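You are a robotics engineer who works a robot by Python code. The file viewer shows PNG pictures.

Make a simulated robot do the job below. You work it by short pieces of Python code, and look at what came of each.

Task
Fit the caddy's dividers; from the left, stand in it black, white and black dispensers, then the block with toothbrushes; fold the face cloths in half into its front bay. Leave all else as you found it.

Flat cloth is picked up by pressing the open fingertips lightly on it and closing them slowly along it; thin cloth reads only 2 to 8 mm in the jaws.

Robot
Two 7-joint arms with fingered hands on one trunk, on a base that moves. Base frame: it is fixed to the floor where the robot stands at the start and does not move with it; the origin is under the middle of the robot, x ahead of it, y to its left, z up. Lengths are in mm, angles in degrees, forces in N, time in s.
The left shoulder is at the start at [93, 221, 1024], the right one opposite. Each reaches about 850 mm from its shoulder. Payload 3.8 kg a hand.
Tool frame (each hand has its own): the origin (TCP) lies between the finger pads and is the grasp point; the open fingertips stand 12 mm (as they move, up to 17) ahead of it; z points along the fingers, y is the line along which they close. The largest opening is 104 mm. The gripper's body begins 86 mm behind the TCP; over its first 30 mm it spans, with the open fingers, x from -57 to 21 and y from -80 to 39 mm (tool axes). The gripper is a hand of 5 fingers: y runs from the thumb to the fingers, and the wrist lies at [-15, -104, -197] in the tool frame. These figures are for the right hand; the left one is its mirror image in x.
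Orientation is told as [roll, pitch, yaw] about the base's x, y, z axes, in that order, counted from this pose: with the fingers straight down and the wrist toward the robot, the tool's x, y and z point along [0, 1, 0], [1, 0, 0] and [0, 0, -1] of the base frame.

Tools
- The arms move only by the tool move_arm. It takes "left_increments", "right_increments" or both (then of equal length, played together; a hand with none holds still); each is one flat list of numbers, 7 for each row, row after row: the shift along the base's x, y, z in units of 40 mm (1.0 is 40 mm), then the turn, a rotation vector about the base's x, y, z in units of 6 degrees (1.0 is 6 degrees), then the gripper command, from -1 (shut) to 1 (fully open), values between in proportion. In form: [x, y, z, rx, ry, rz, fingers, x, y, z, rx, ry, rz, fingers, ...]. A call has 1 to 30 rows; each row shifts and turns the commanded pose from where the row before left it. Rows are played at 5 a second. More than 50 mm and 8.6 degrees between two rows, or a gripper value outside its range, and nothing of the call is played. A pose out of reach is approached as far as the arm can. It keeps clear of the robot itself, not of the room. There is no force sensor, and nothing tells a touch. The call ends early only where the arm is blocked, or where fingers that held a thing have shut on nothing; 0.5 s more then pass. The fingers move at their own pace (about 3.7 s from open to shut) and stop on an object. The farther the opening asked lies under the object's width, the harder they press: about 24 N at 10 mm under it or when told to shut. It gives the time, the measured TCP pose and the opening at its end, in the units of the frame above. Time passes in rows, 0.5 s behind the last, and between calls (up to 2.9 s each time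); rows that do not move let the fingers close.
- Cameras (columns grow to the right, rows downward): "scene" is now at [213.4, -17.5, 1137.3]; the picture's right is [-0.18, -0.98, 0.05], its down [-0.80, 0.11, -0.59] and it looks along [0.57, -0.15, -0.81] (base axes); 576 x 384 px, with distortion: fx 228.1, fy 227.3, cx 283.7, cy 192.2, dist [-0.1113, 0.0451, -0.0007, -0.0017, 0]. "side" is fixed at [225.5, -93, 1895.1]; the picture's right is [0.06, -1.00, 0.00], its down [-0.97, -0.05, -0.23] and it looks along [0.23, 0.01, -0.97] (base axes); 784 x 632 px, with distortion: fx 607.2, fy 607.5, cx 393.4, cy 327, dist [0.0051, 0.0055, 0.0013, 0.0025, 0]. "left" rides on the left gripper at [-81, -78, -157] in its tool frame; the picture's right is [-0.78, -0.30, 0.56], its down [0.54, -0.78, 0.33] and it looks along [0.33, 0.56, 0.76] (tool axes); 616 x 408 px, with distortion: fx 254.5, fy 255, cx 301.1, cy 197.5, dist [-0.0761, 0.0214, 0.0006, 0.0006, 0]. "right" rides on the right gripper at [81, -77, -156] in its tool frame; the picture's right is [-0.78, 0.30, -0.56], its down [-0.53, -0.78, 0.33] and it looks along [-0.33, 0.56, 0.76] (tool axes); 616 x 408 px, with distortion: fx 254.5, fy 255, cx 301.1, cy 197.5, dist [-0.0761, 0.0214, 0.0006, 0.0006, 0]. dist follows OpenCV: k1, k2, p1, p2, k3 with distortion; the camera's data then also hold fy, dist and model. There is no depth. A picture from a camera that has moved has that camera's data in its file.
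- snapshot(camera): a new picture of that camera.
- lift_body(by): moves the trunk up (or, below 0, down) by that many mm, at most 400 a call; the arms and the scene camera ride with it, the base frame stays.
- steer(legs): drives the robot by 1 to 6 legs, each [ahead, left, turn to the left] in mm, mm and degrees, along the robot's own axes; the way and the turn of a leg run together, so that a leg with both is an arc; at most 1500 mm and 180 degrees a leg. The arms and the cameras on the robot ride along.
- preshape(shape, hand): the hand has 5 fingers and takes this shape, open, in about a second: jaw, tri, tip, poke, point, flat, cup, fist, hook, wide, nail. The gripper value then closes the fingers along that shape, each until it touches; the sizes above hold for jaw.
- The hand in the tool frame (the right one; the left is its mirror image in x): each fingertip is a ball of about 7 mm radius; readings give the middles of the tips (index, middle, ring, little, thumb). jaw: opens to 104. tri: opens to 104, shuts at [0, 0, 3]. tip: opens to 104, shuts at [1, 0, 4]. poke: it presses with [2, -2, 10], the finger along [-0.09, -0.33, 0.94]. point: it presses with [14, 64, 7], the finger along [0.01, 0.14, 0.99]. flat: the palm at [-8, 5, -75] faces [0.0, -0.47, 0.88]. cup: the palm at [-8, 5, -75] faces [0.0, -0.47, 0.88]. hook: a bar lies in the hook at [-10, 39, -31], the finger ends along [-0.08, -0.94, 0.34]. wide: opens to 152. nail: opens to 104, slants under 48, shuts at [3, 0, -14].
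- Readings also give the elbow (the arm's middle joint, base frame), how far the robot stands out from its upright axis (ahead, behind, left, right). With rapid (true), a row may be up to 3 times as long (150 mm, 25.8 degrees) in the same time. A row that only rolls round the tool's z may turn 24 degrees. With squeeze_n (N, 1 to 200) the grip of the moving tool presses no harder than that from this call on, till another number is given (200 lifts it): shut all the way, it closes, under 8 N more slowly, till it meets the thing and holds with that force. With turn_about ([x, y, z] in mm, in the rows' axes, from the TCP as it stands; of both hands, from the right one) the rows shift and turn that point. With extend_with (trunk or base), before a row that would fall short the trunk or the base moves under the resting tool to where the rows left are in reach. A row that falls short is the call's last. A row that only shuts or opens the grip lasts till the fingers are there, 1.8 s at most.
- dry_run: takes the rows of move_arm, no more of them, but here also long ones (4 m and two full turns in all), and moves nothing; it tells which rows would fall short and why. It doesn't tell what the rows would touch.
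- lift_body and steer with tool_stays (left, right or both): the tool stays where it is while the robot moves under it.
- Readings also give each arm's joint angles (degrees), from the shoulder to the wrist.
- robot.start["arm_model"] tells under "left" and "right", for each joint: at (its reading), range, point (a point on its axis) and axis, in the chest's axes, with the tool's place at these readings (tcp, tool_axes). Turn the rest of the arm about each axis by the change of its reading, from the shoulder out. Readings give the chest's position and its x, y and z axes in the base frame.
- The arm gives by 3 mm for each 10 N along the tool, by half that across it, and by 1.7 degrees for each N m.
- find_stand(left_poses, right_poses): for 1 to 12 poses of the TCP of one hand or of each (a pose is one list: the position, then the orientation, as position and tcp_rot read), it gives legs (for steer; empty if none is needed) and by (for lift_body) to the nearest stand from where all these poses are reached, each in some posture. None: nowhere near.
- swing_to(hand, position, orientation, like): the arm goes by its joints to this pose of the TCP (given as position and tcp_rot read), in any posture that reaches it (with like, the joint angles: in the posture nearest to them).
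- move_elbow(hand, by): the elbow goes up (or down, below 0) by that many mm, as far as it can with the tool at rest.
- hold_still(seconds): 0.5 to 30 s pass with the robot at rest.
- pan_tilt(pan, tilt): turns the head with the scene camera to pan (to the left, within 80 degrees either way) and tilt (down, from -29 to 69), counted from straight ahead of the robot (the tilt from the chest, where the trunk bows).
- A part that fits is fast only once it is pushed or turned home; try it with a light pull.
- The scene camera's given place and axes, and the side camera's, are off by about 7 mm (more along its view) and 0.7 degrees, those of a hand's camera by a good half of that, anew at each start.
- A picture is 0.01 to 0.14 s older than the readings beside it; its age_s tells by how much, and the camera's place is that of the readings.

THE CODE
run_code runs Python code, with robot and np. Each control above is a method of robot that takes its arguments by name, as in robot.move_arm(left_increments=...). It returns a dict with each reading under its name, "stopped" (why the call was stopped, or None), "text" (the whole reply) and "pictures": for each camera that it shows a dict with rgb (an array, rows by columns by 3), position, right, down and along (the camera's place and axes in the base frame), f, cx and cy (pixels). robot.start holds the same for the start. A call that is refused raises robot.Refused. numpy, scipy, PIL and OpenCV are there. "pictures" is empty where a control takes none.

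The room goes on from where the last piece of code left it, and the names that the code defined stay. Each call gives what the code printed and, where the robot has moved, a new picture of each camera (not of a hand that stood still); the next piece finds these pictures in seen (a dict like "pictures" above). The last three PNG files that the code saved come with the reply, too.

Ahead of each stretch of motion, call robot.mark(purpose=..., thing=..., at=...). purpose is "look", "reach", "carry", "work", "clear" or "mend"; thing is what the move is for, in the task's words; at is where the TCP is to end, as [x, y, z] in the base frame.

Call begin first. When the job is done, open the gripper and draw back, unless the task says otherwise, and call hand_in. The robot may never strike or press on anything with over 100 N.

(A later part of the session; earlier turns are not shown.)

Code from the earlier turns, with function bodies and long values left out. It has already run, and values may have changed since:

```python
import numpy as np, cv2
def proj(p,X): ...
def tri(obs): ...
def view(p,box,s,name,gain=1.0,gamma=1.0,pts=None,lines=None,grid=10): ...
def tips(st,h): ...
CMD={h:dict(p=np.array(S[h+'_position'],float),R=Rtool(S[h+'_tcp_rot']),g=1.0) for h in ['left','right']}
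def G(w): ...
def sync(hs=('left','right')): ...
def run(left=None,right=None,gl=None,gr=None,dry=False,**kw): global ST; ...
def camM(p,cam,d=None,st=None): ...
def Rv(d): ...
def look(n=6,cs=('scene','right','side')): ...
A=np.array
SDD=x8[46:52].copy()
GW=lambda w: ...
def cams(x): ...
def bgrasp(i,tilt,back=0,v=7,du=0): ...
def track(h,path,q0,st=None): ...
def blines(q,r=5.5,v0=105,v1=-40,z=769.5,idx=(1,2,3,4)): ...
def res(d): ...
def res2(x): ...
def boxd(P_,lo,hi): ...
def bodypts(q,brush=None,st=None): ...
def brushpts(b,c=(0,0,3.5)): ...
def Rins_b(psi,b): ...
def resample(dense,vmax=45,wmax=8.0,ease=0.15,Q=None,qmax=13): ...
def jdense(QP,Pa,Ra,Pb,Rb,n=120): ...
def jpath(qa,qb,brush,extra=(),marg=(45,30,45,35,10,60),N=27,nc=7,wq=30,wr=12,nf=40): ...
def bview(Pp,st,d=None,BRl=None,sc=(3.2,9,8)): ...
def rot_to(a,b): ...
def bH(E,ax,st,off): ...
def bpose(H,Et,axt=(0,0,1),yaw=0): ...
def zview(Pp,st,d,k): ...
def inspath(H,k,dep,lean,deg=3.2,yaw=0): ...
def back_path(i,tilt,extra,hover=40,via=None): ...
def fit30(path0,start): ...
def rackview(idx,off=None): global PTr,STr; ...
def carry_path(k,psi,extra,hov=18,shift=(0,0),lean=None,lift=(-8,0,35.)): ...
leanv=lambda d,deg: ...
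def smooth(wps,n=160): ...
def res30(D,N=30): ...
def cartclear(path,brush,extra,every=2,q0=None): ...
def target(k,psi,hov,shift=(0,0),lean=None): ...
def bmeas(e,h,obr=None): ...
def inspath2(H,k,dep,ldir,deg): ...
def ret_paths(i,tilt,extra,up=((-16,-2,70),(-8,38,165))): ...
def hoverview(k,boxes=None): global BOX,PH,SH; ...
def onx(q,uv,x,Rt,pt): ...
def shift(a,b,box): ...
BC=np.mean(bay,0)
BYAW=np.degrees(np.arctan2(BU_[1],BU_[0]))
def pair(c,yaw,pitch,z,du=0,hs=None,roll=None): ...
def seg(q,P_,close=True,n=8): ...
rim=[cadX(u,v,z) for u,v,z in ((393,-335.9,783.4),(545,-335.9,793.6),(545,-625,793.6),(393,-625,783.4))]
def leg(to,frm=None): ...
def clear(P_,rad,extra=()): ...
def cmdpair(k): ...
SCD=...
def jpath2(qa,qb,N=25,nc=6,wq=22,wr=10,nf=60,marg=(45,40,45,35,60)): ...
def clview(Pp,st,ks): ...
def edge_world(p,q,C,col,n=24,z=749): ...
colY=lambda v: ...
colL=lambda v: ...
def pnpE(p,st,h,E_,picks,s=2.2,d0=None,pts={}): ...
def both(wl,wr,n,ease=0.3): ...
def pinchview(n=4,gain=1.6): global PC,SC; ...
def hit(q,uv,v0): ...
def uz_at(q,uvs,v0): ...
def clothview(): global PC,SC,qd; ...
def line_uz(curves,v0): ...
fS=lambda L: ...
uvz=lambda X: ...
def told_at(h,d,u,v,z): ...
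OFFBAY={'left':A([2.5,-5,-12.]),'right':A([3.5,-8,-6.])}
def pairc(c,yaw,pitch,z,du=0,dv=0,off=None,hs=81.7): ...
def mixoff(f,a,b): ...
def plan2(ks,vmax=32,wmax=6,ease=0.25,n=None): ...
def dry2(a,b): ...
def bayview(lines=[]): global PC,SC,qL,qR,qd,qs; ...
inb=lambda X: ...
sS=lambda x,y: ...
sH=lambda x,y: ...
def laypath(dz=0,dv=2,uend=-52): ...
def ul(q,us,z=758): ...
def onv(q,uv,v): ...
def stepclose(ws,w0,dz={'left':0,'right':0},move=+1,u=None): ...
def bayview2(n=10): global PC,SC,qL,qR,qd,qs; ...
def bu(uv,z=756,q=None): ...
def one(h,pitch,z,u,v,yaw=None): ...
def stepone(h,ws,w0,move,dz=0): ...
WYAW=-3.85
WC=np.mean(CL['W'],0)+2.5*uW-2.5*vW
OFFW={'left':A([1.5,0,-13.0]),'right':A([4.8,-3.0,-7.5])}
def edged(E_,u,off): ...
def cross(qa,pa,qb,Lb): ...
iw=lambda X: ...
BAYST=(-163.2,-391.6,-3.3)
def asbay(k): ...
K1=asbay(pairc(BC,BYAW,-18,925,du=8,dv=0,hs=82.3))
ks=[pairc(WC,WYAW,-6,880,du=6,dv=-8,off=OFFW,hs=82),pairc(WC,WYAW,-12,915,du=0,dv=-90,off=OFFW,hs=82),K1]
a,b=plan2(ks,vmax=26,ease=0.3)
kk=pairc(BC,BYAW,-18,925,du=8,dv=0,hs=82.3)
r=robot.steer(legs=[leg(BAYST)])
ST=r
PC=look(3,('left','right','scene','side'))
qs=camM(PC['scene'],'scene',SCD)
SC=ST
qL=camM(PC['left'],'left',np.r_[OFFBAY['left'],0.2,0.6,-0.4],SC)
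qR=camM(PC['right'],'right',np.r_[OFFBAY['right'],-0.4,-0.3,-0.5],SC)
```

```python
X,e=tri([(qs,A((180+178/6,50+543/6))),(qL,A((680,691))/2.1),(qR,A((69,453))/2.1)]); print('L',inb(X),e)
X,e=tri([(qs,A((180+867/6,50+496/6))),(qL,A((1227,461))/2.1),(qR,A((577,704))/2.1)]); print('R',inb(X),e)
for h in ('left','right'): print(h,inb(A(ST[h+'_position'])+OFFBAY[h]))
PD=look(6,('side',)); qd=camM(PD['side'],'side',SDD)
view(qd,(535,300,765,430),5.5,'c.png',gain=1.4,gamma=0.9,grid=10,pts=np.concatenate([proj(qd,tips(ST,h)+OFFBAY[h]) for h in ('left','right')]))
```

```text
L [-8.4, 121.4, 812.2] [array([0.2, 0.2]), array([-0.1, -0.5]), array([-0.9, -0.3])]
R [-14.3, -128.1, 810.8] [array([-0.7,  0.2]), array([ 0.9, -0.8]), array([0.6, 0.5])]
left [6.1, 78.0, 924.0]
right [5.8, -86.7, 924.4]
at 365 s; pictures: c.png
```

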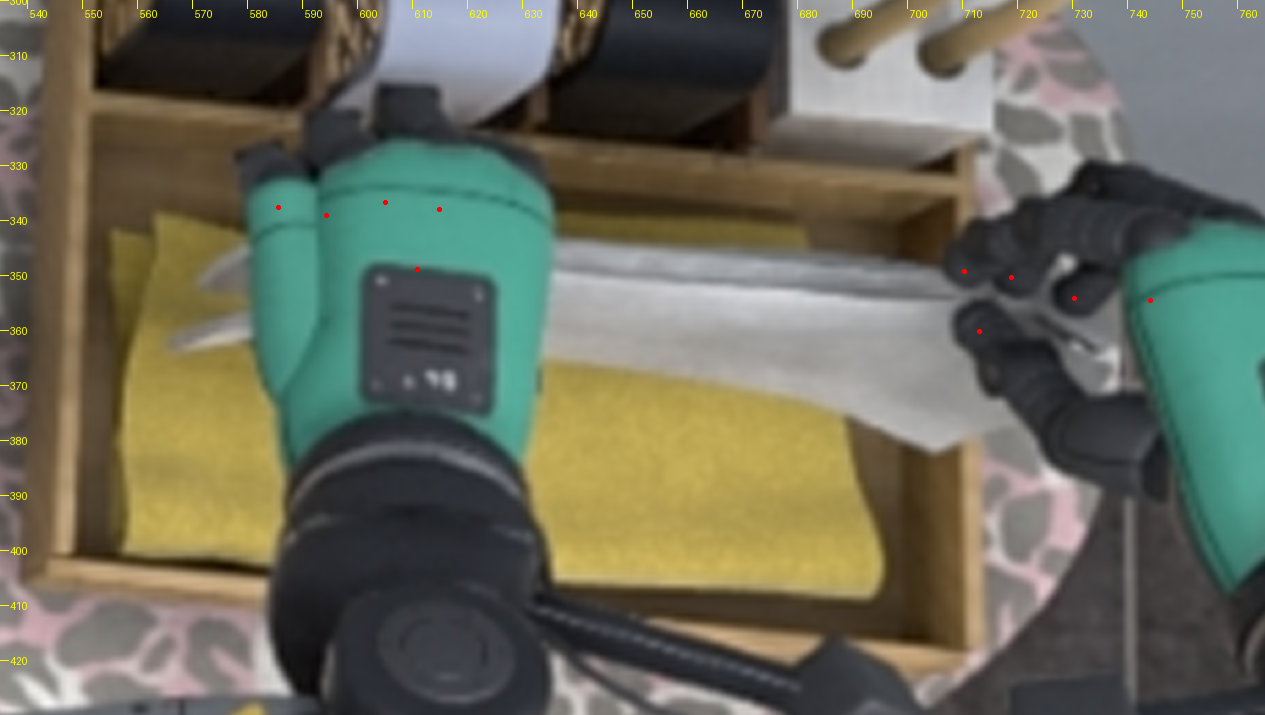

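```python
HSW=82.3
pb=lambda u,z,p_,dv=-1,yaw=BYAW: pairc(BC,yaw,p_,z,du=u,dv=dv,hs=HSW)
ks=[pb(30,908,-30),pb(40,892,-37),pb(58,884,-44),pb(64,877,-46)]
a,b=plan2(ks,vmax=16,wmax=4.5); print(len(a))
run(left=a,right=b,dry=True)
robot.mark(purpose='carry',thing='white face cloth',at=[float(x) for x in ks[-1]['right'][0]])
run(left=a,right=b)
bayview2(4)
view(qs,(180,50,370,200),6,'b.png',gain=1.4,gamma=0.9,grid=20,lines=[seg(qs,rim)])
```

```text
9
every row is in reach
left fingertips at the last pose, as now bent (base frame): [[509.0, -434.0, 897.0], [511.0, -418.0, 896.0], [509.0, -401.0, 892.0], [503.0, -384.0, 900.0], [495.0, -428.0, 885.0]]
right fingertips at the last pose, as now bent (base frame): [[500.0, -584.0, 890.0], [501.0, -600.0, 887.0], [496.0, -617.0, 884.0], [490.0, -634.0, 892.0], [487.0, -589.0, 879.0]]
t 367.1 stopped None base [-161.8, -396.6, -4.0] chest [-111.3, -399.2, 1035.4]
left [498.4, -428.4, 888.9] [-9.4, -45.6, -2.3] w 8.6 err [ 0.3  0.7 -0.1] q [104.8, 33.8, -100.1, 110.0, -2.0, -69.8, 104.8] elb [206.9, -58.9, 1009.0]
right [490.2, -589.1, 883.2] [9.2, -46.5, -1.9] w 3.5 err [0.  1.4 0.2] q [83.5, 60.3, -78.1, 117.4, -8.2, -47.0, 94.1] elb [55.0, -871.1, 962.1]
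at 368 s; pictures: scene, right, left, side, c.png, a.png, b.png
```

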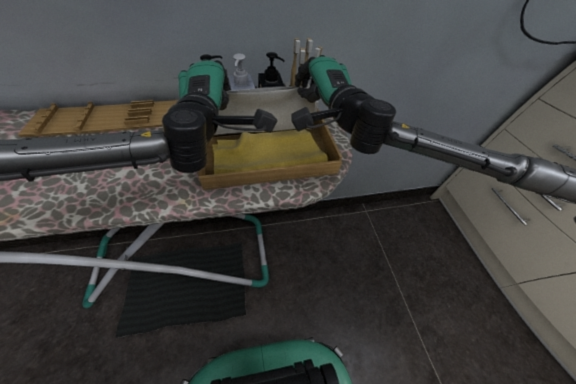

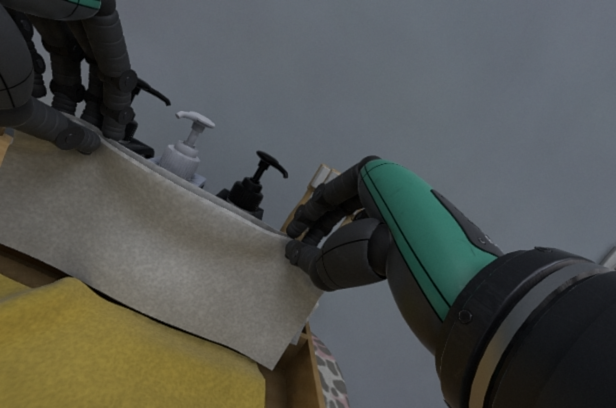

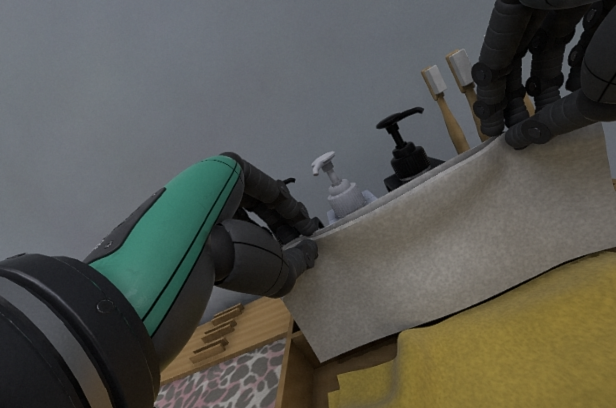

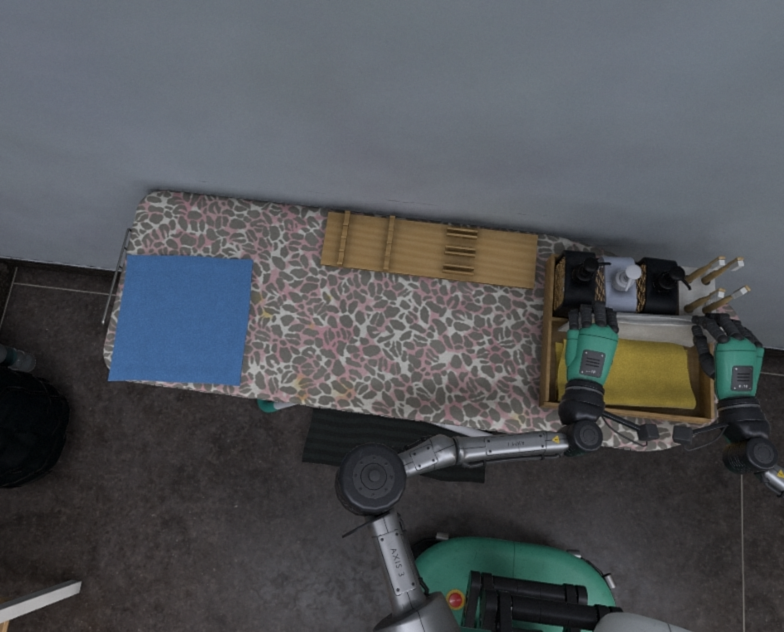

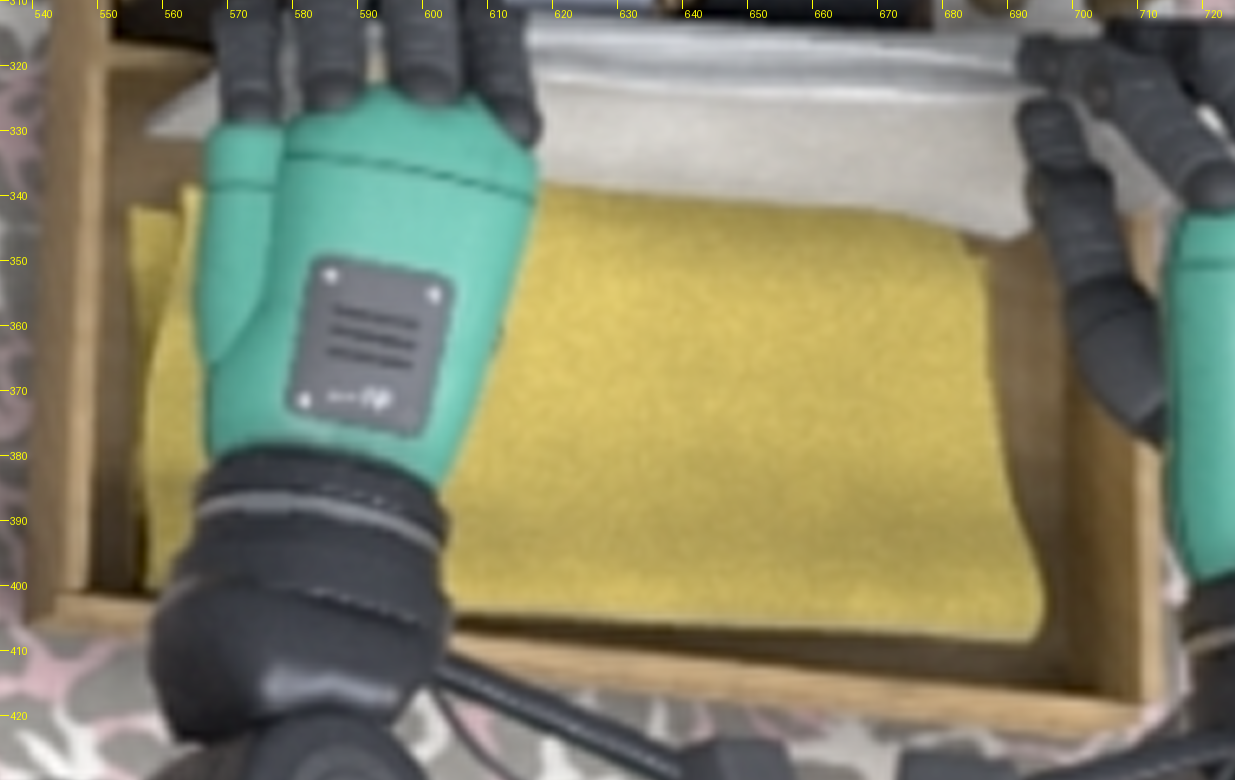

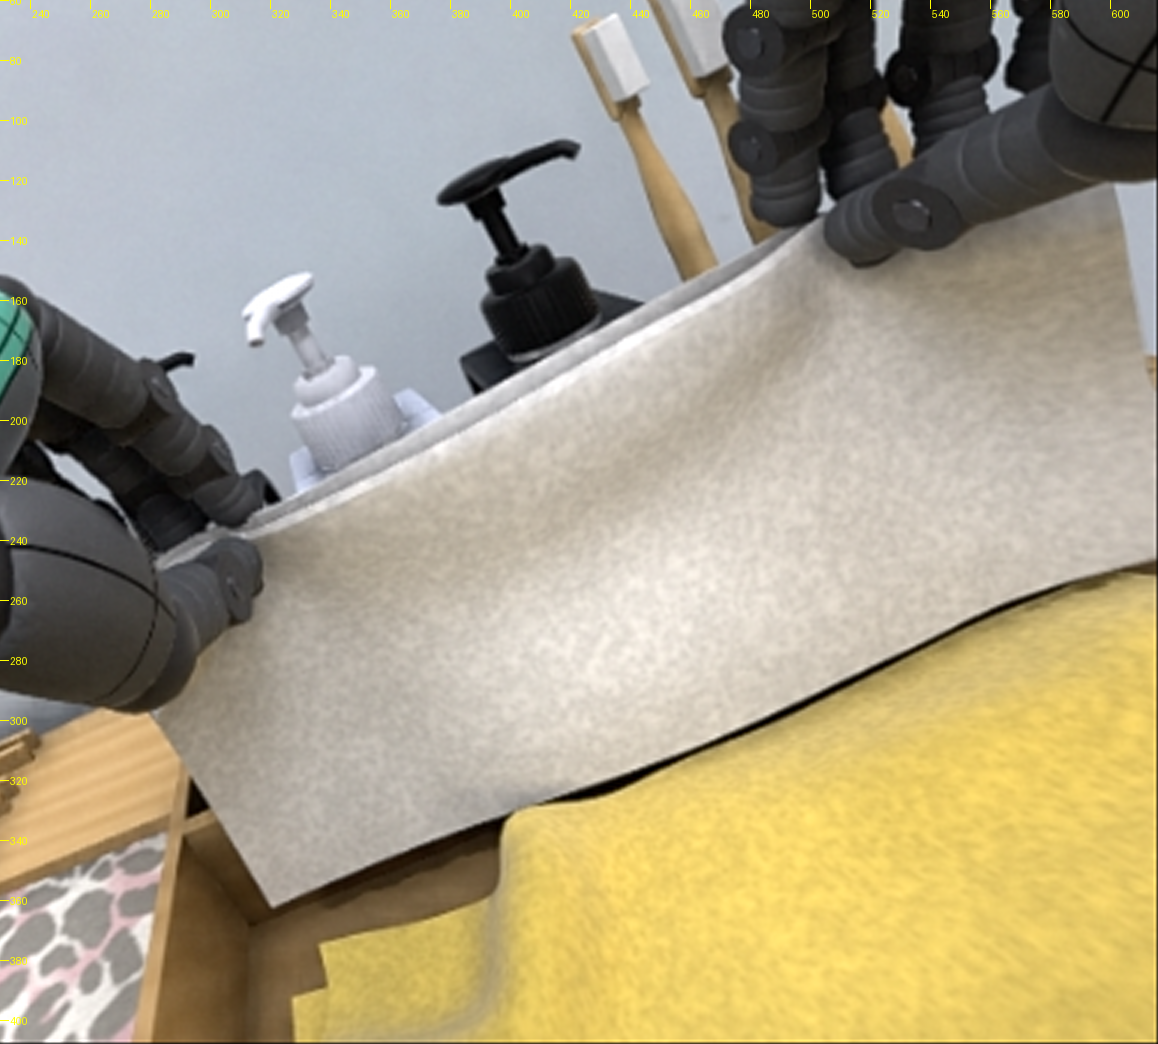

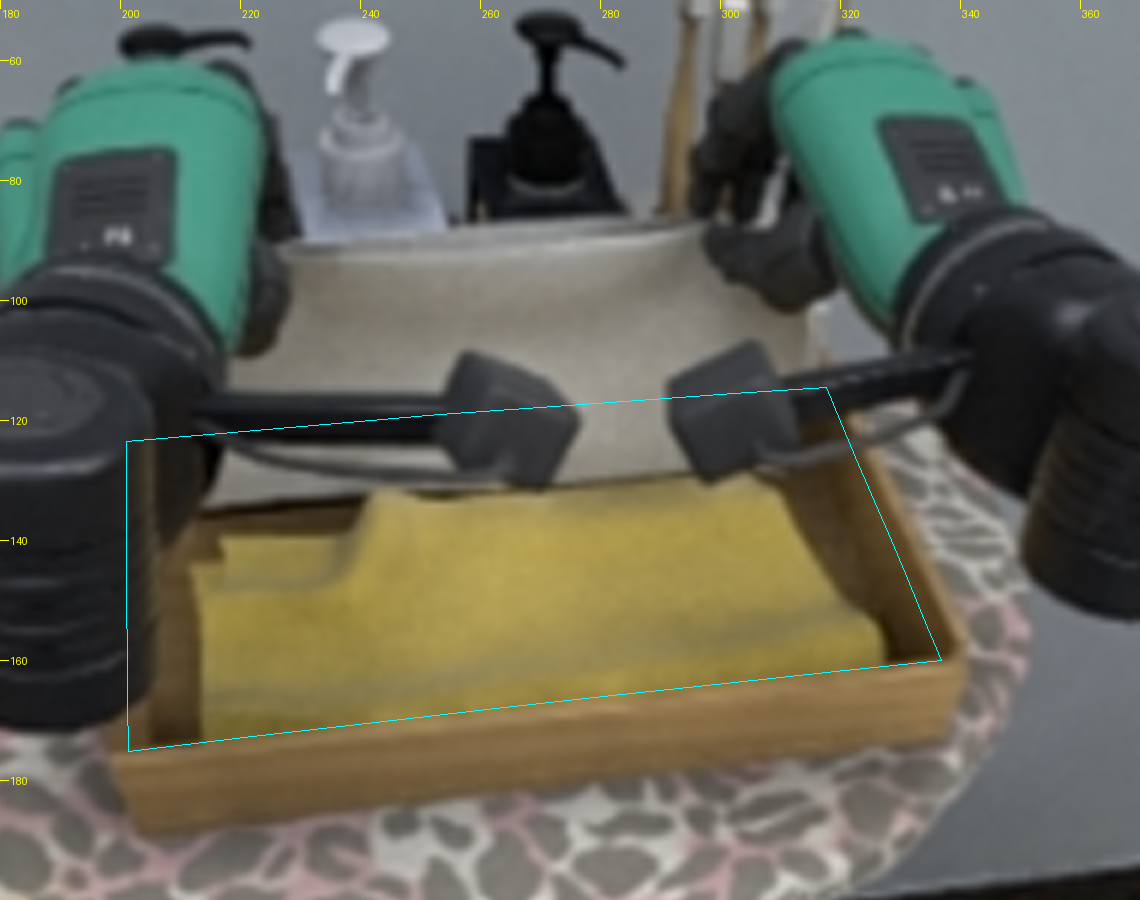

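```python
ks=[pb(57,868,-44),pb(43,857,-40),pb(21,842,-33),pb(-3,823,-26),pb(-19,805,-19)]
a,b=plan2(ks,vmax=14,wmax=4.5); print(len(a))
robot.mark(purpose='work',thing='white face cloth',at=[float(x) for x in ks[-1]['right'][0]])
run(left=a,right=b)
bayview2(6)
```

```text
12
t 370.5 stopped None base [-161.8, -396.6, -4.0] chest [-112.0, -399.1, 1037.0]
left [415.1, -424.9, 817.6] [-9.3, -19.1, -2.5] w 8.1 err [-0.   0.7  0.6] q [104.3, 36.0, -97.7, 117.5, 26.4, -73.0, 98.0] elb [202.0, -48.9, 1010.3]
right [407.4, -586.1, 811.4] [9.1, -19.4, -1.9] w 2.9 err [0.2 1.  0.4] q [90.0, 65.3, -84.1, 125.5, 27.2, -54.9, 78.9] elb [38.9, -884.0, 985.2]
at 370 s; pictures: scene, right, left, side, c.png, a.png, b.png
```

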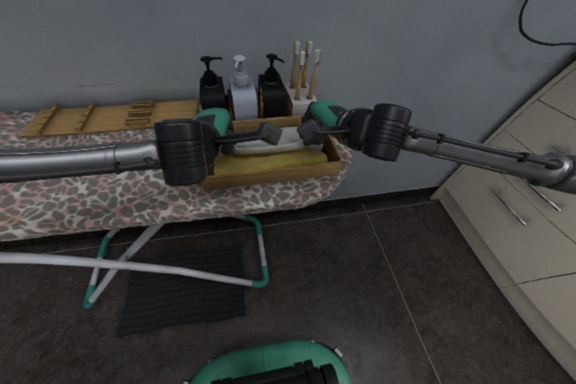

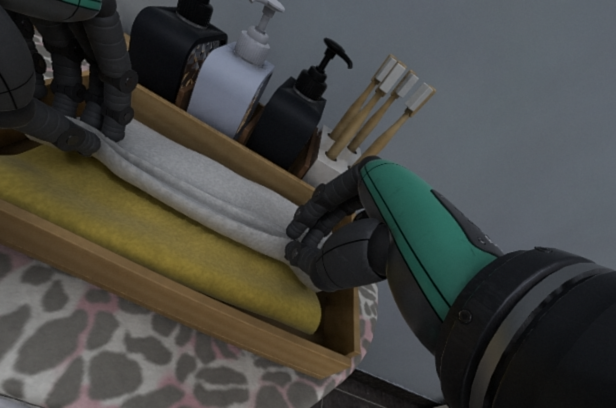

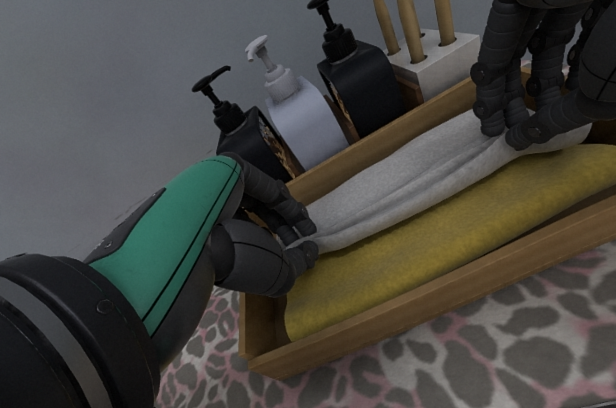

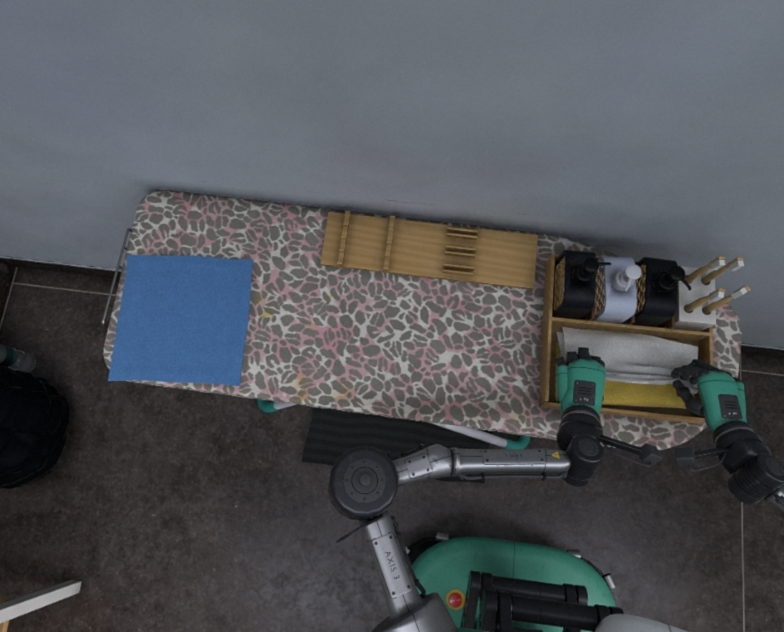

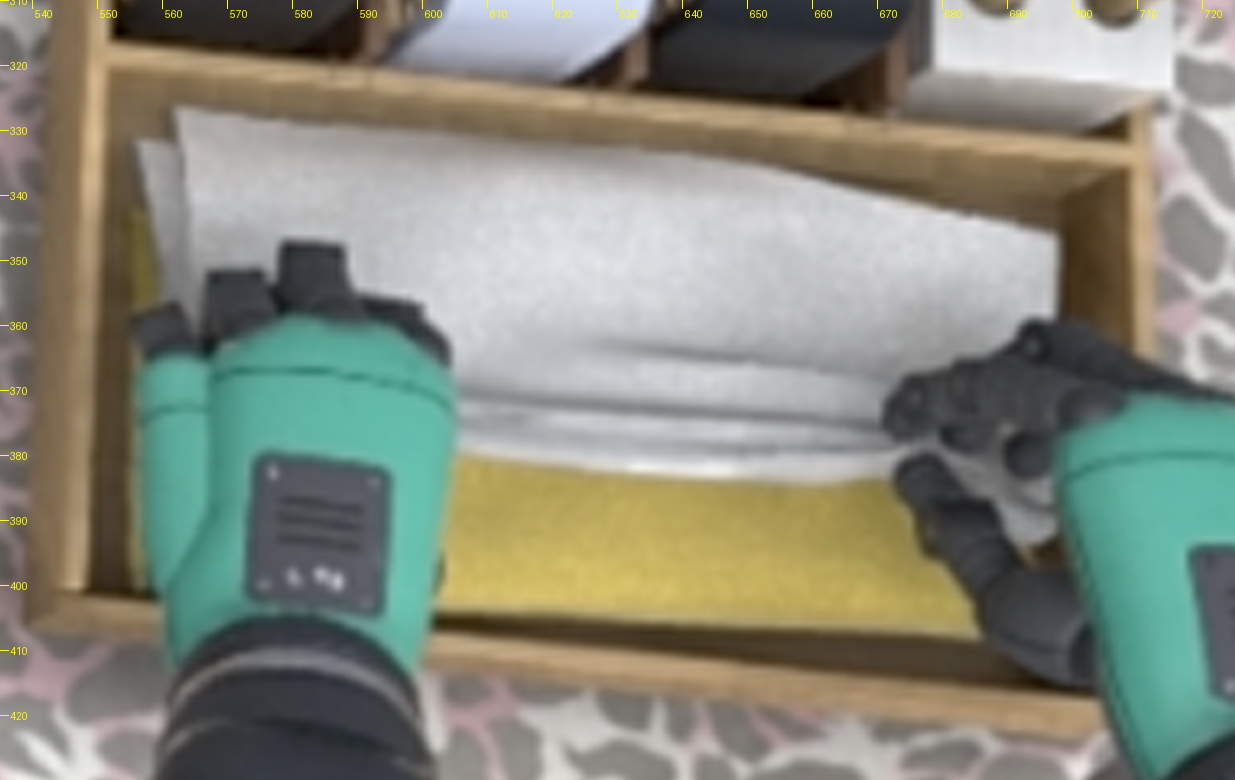

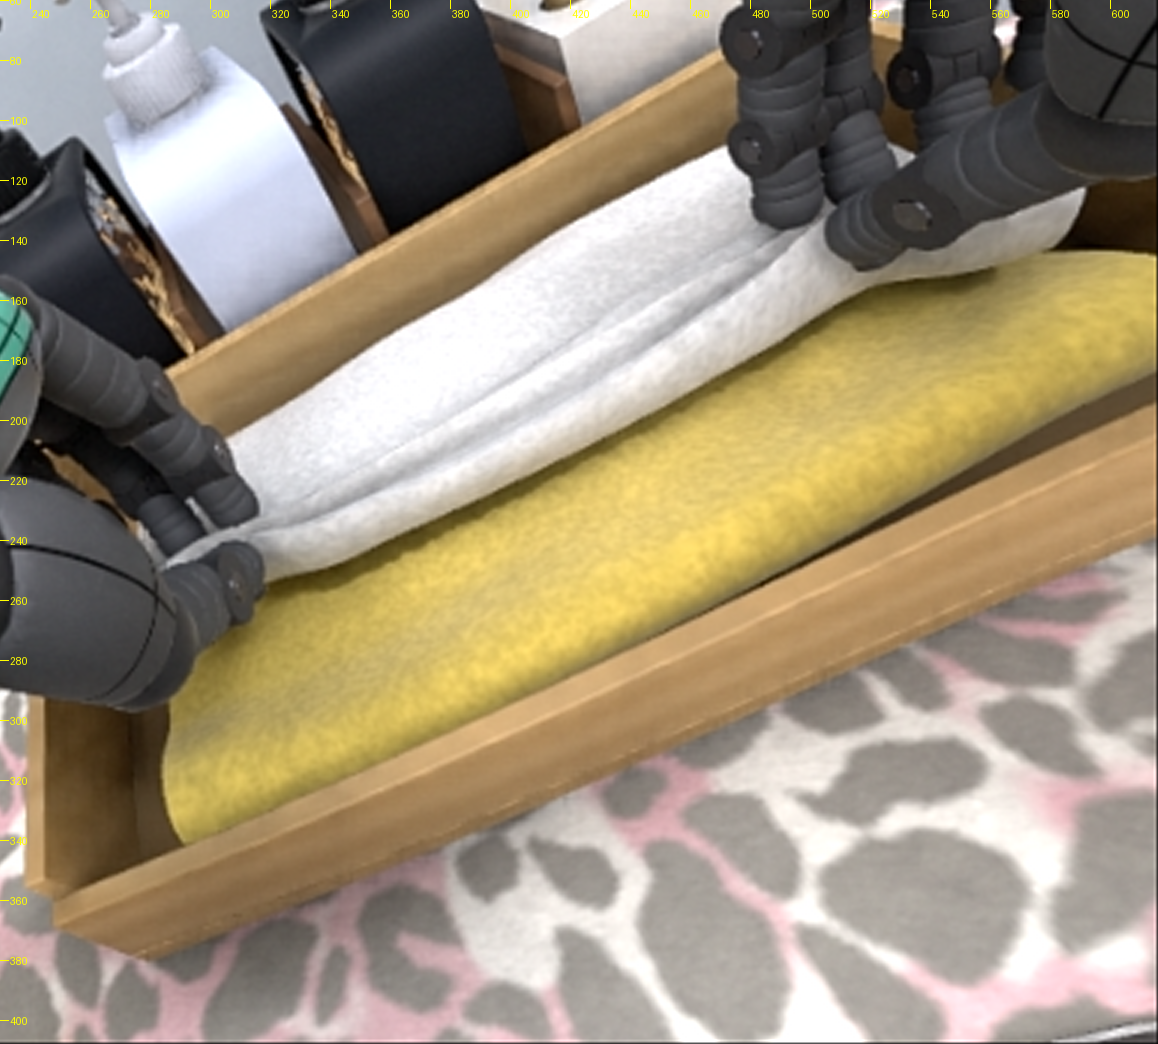

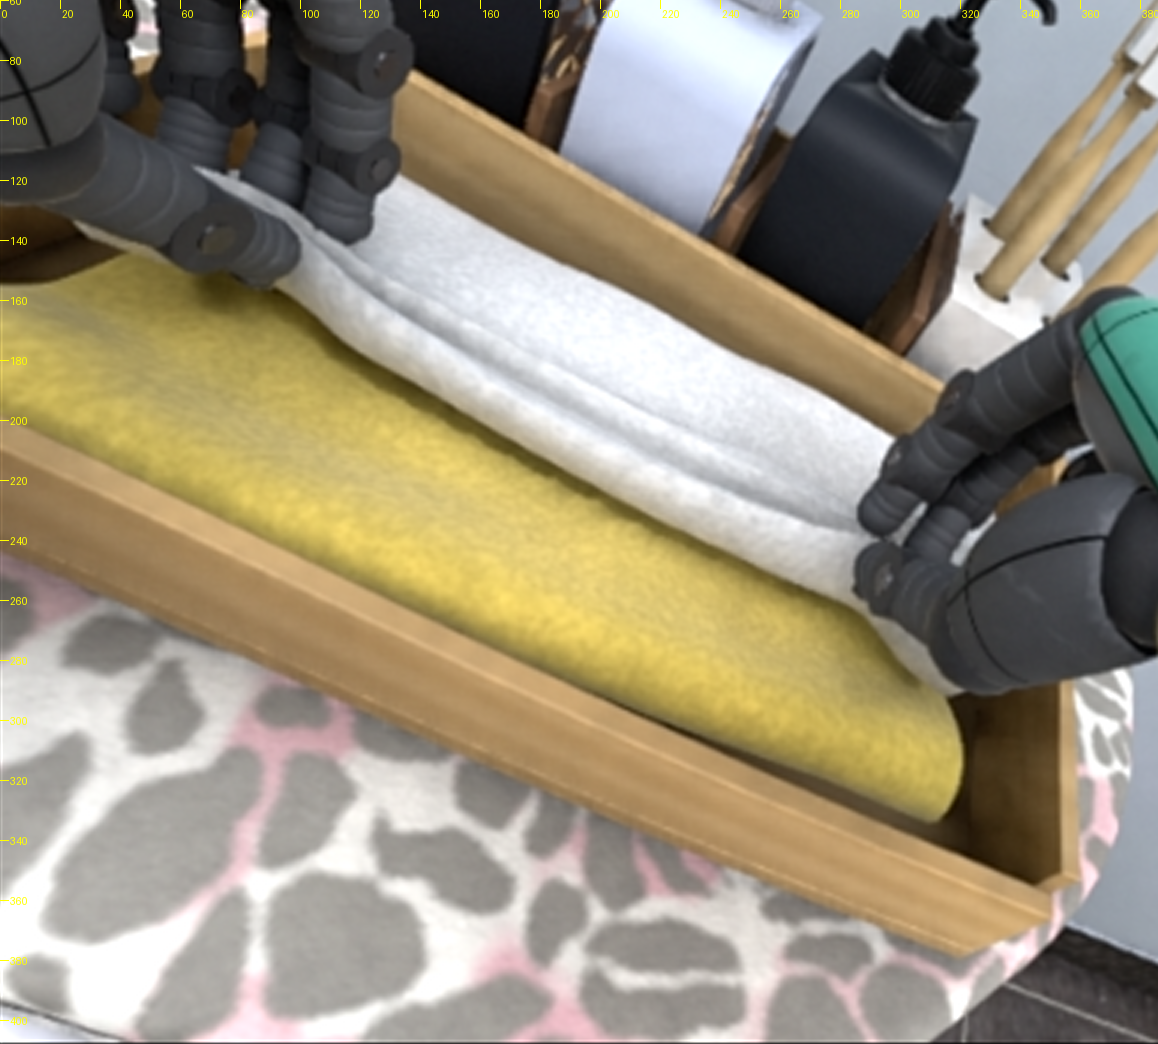

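```python
def chain(*parts):
    """plan several plan2 stretches one after the other"""
    sv={h:dict(CMD[h]) for h in CMD}; A_,B_=[],[]
    for ks,kw in parts:
        a,b=plan2(ks,**kw); A_+=a; B_+=b
        for h,pth in (('left',a),('right',b)): CMD[h]=dict(p=pth[-1][0],R=pth[-1][1],g=CMD[h]['g'])
    CMD.update(sv); return A_,B_
ke=pb(-31,793,-11,dv=1)
a,b=plan2([ke],n=4)
robot.mark(purpose='work',thing='white face cloth',at=[float(x) for x in ke['right'][0]])
run(left=a,right=b)
bayview2(6)
```

```text
t 371.8 stopped None base [-161.8, -396.6, -4.0] chest [-112.1, -399.2, 1037.0]
left [403.7, -422.2, 806.4] [-9.1, -11.0, -2.1] w 7.2 err [0.5 0.9 1.4] q [104.1, 35.9, -95.7, 115.8, 36.2, -72.9, 94.2] elb [202.0, -50.0, 1010.0]
right [394.7, -582.9, 799.5] [9.2, -11.4, -1.9] w 2.3 err [-0.6  1.7  0.5] q [91.6, 63.9, -83.8, 123.8, 38.3, -57.8, 73.8] elb [46.0, -880.1, 988.2]
at 372 s; pictures: scene, right, left, side, c.png, a.png, b.png
```

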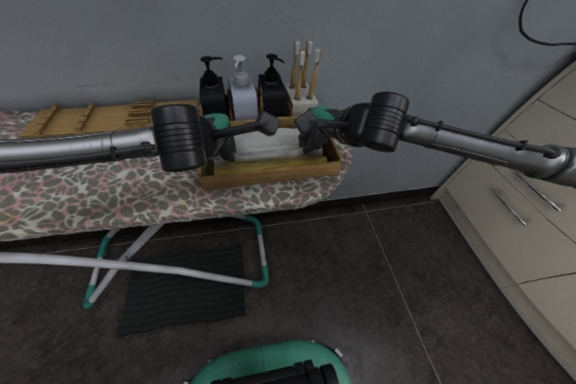

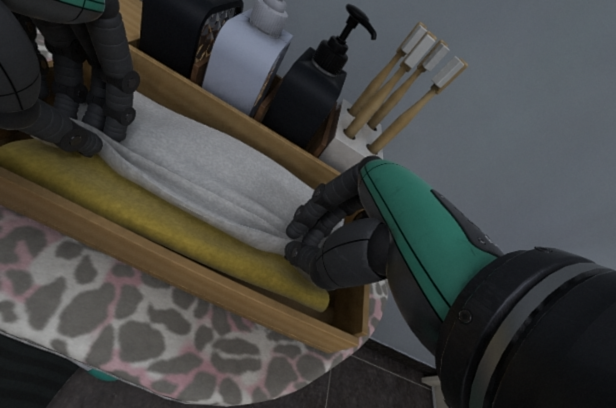

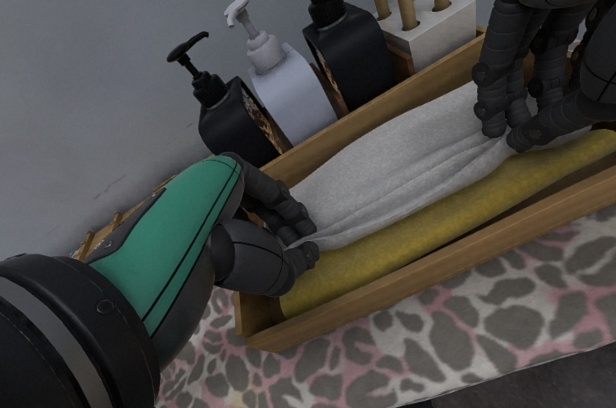

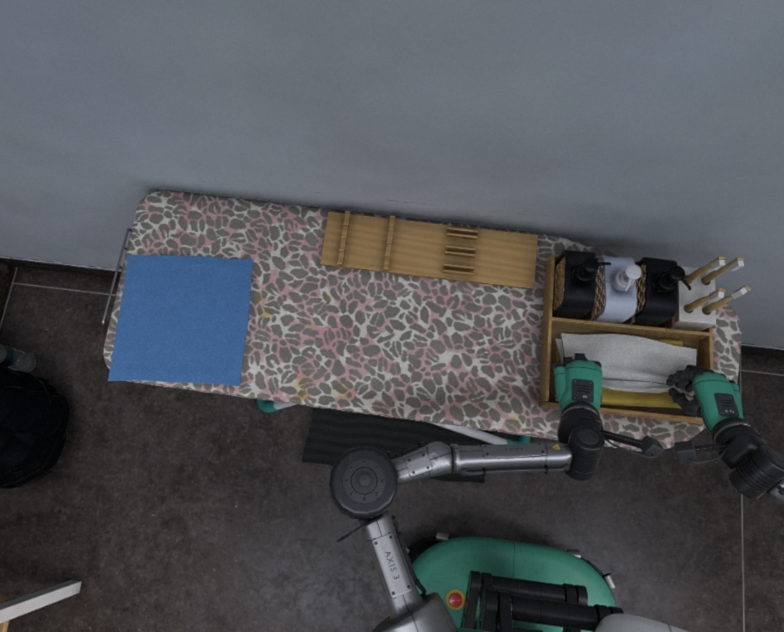

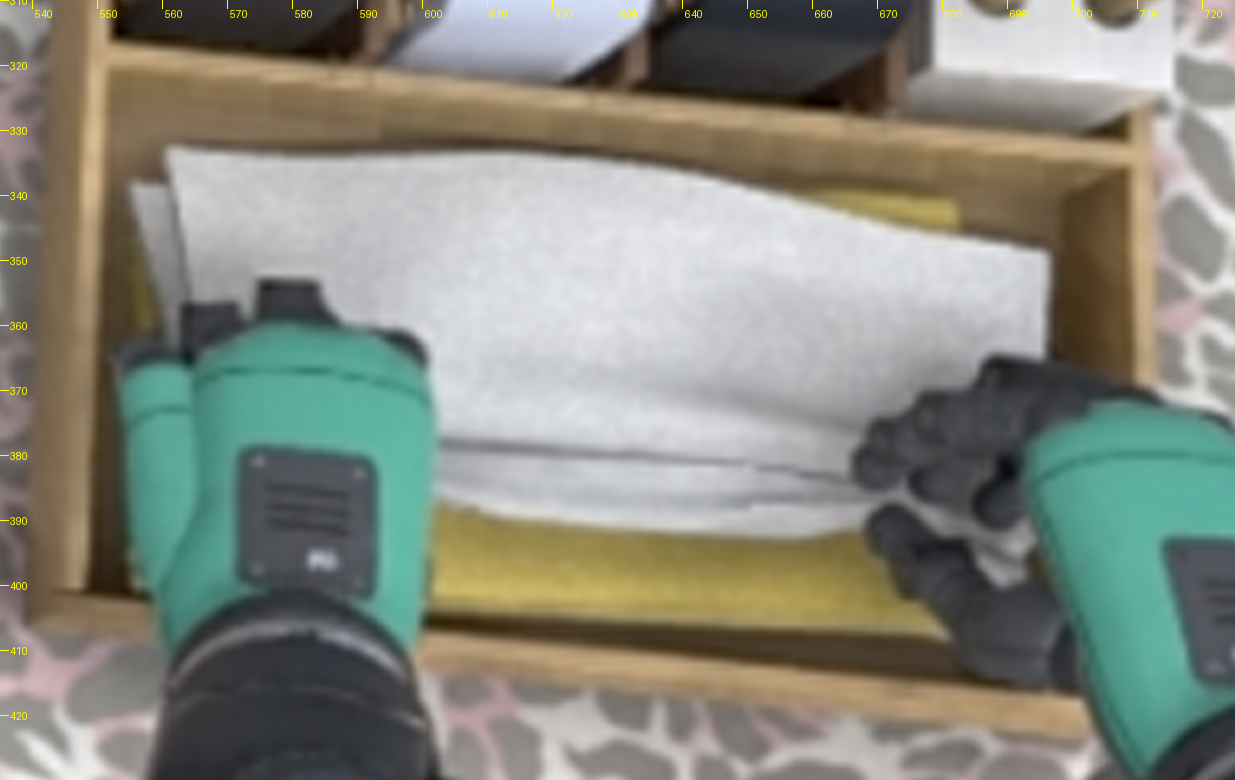

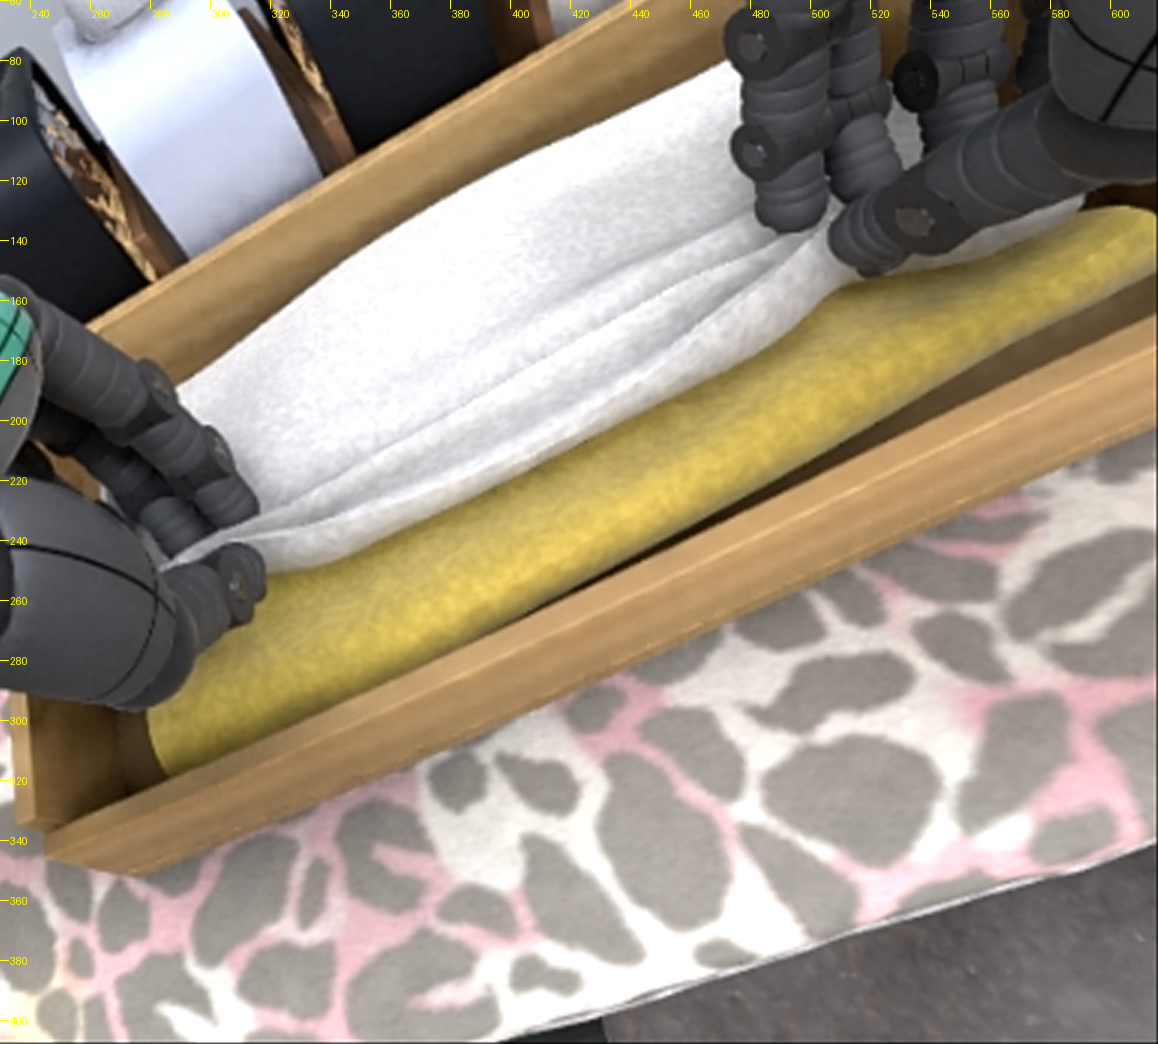

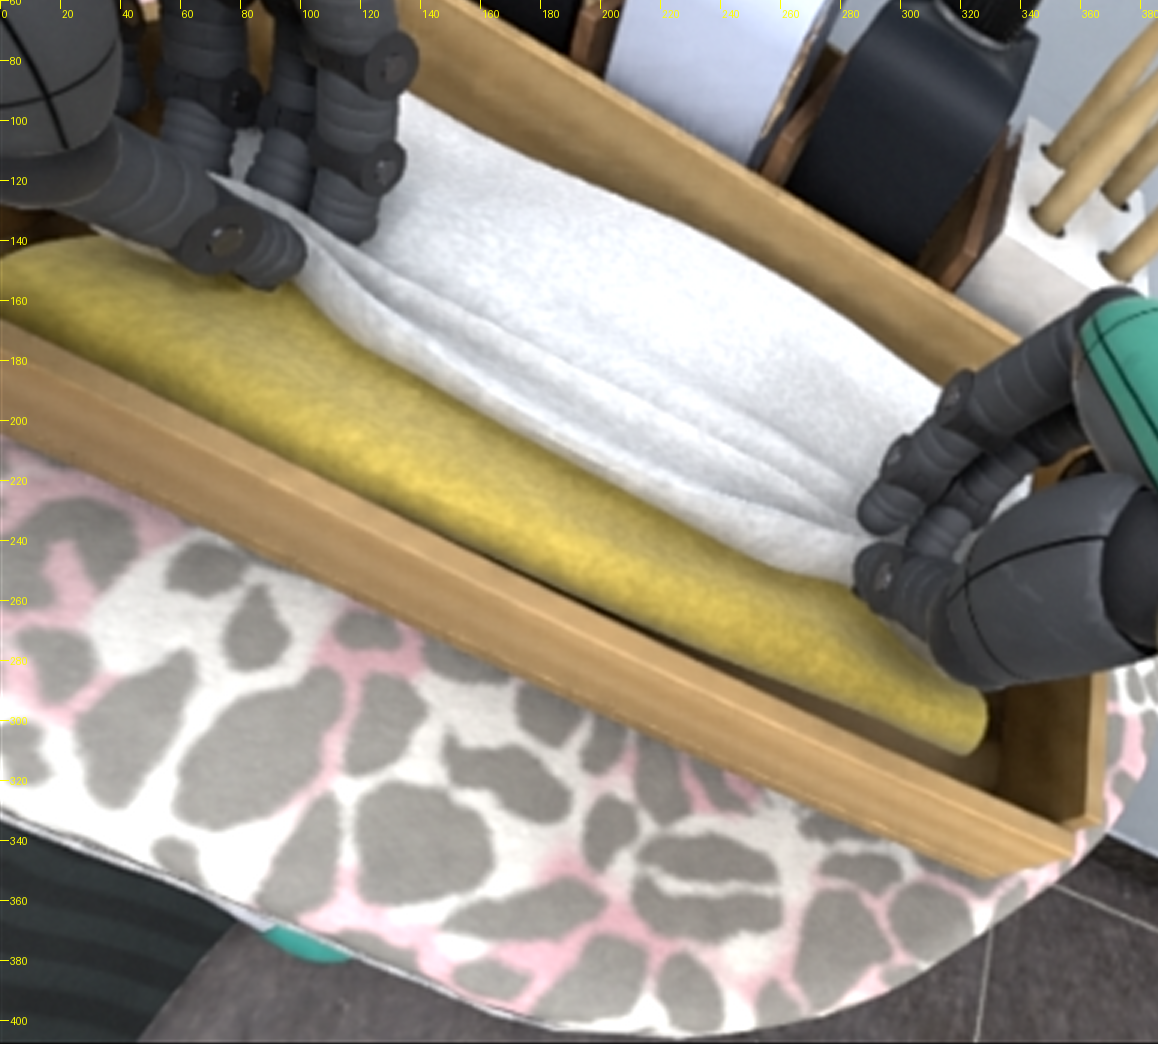

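```python
a,b=chain(([pb(-35,794,-11,dv=1),pb(-40,797,-11,dv=1)],dict(n=4,ease=0.1)),([pb(-42,825,-9,dv=1),pb(-42,860,-3,dv=1)],dict(vmax=20)))
ws=[12,16,20,24]+list(np.linspace(26,50,len(a)-4))
robot.mark(purpose='clear',thing='white face cloth',at=[float(x) for x in b[-1][0]])
run(left=a,right=b,gl=[G(w) for w in ws],gr=[GW(w) for w in ws])
bayview2(8)
```

```text
t 374.1 stopped None base [-161.8, -396.6, -4.0] chest [-110.8, -398.9, 1034.8]
left [392.0, -421.3, 873.2] [-9.2, -2.9, -2.3] w 47.1 err [-0.3  1.3  1.2] q [111.3, 35.7, -88.1, 113.6, 56.6, -78.0, 85.5] elb [203.0, -51.1, 1042.9]
right [383.8, -583.2, 866.0] [9.1, -3.2, -1.8] w 48.5 err [-0.5  0.9 -0. ] q [102.0, 62.3, -79.2, 121.6, 60.6, -68.6, 64.3] elb [58.0, -877.0, 1013.9]
at 374 s; pictures: scene, right, left, side, c.png, a.png, b.png
```

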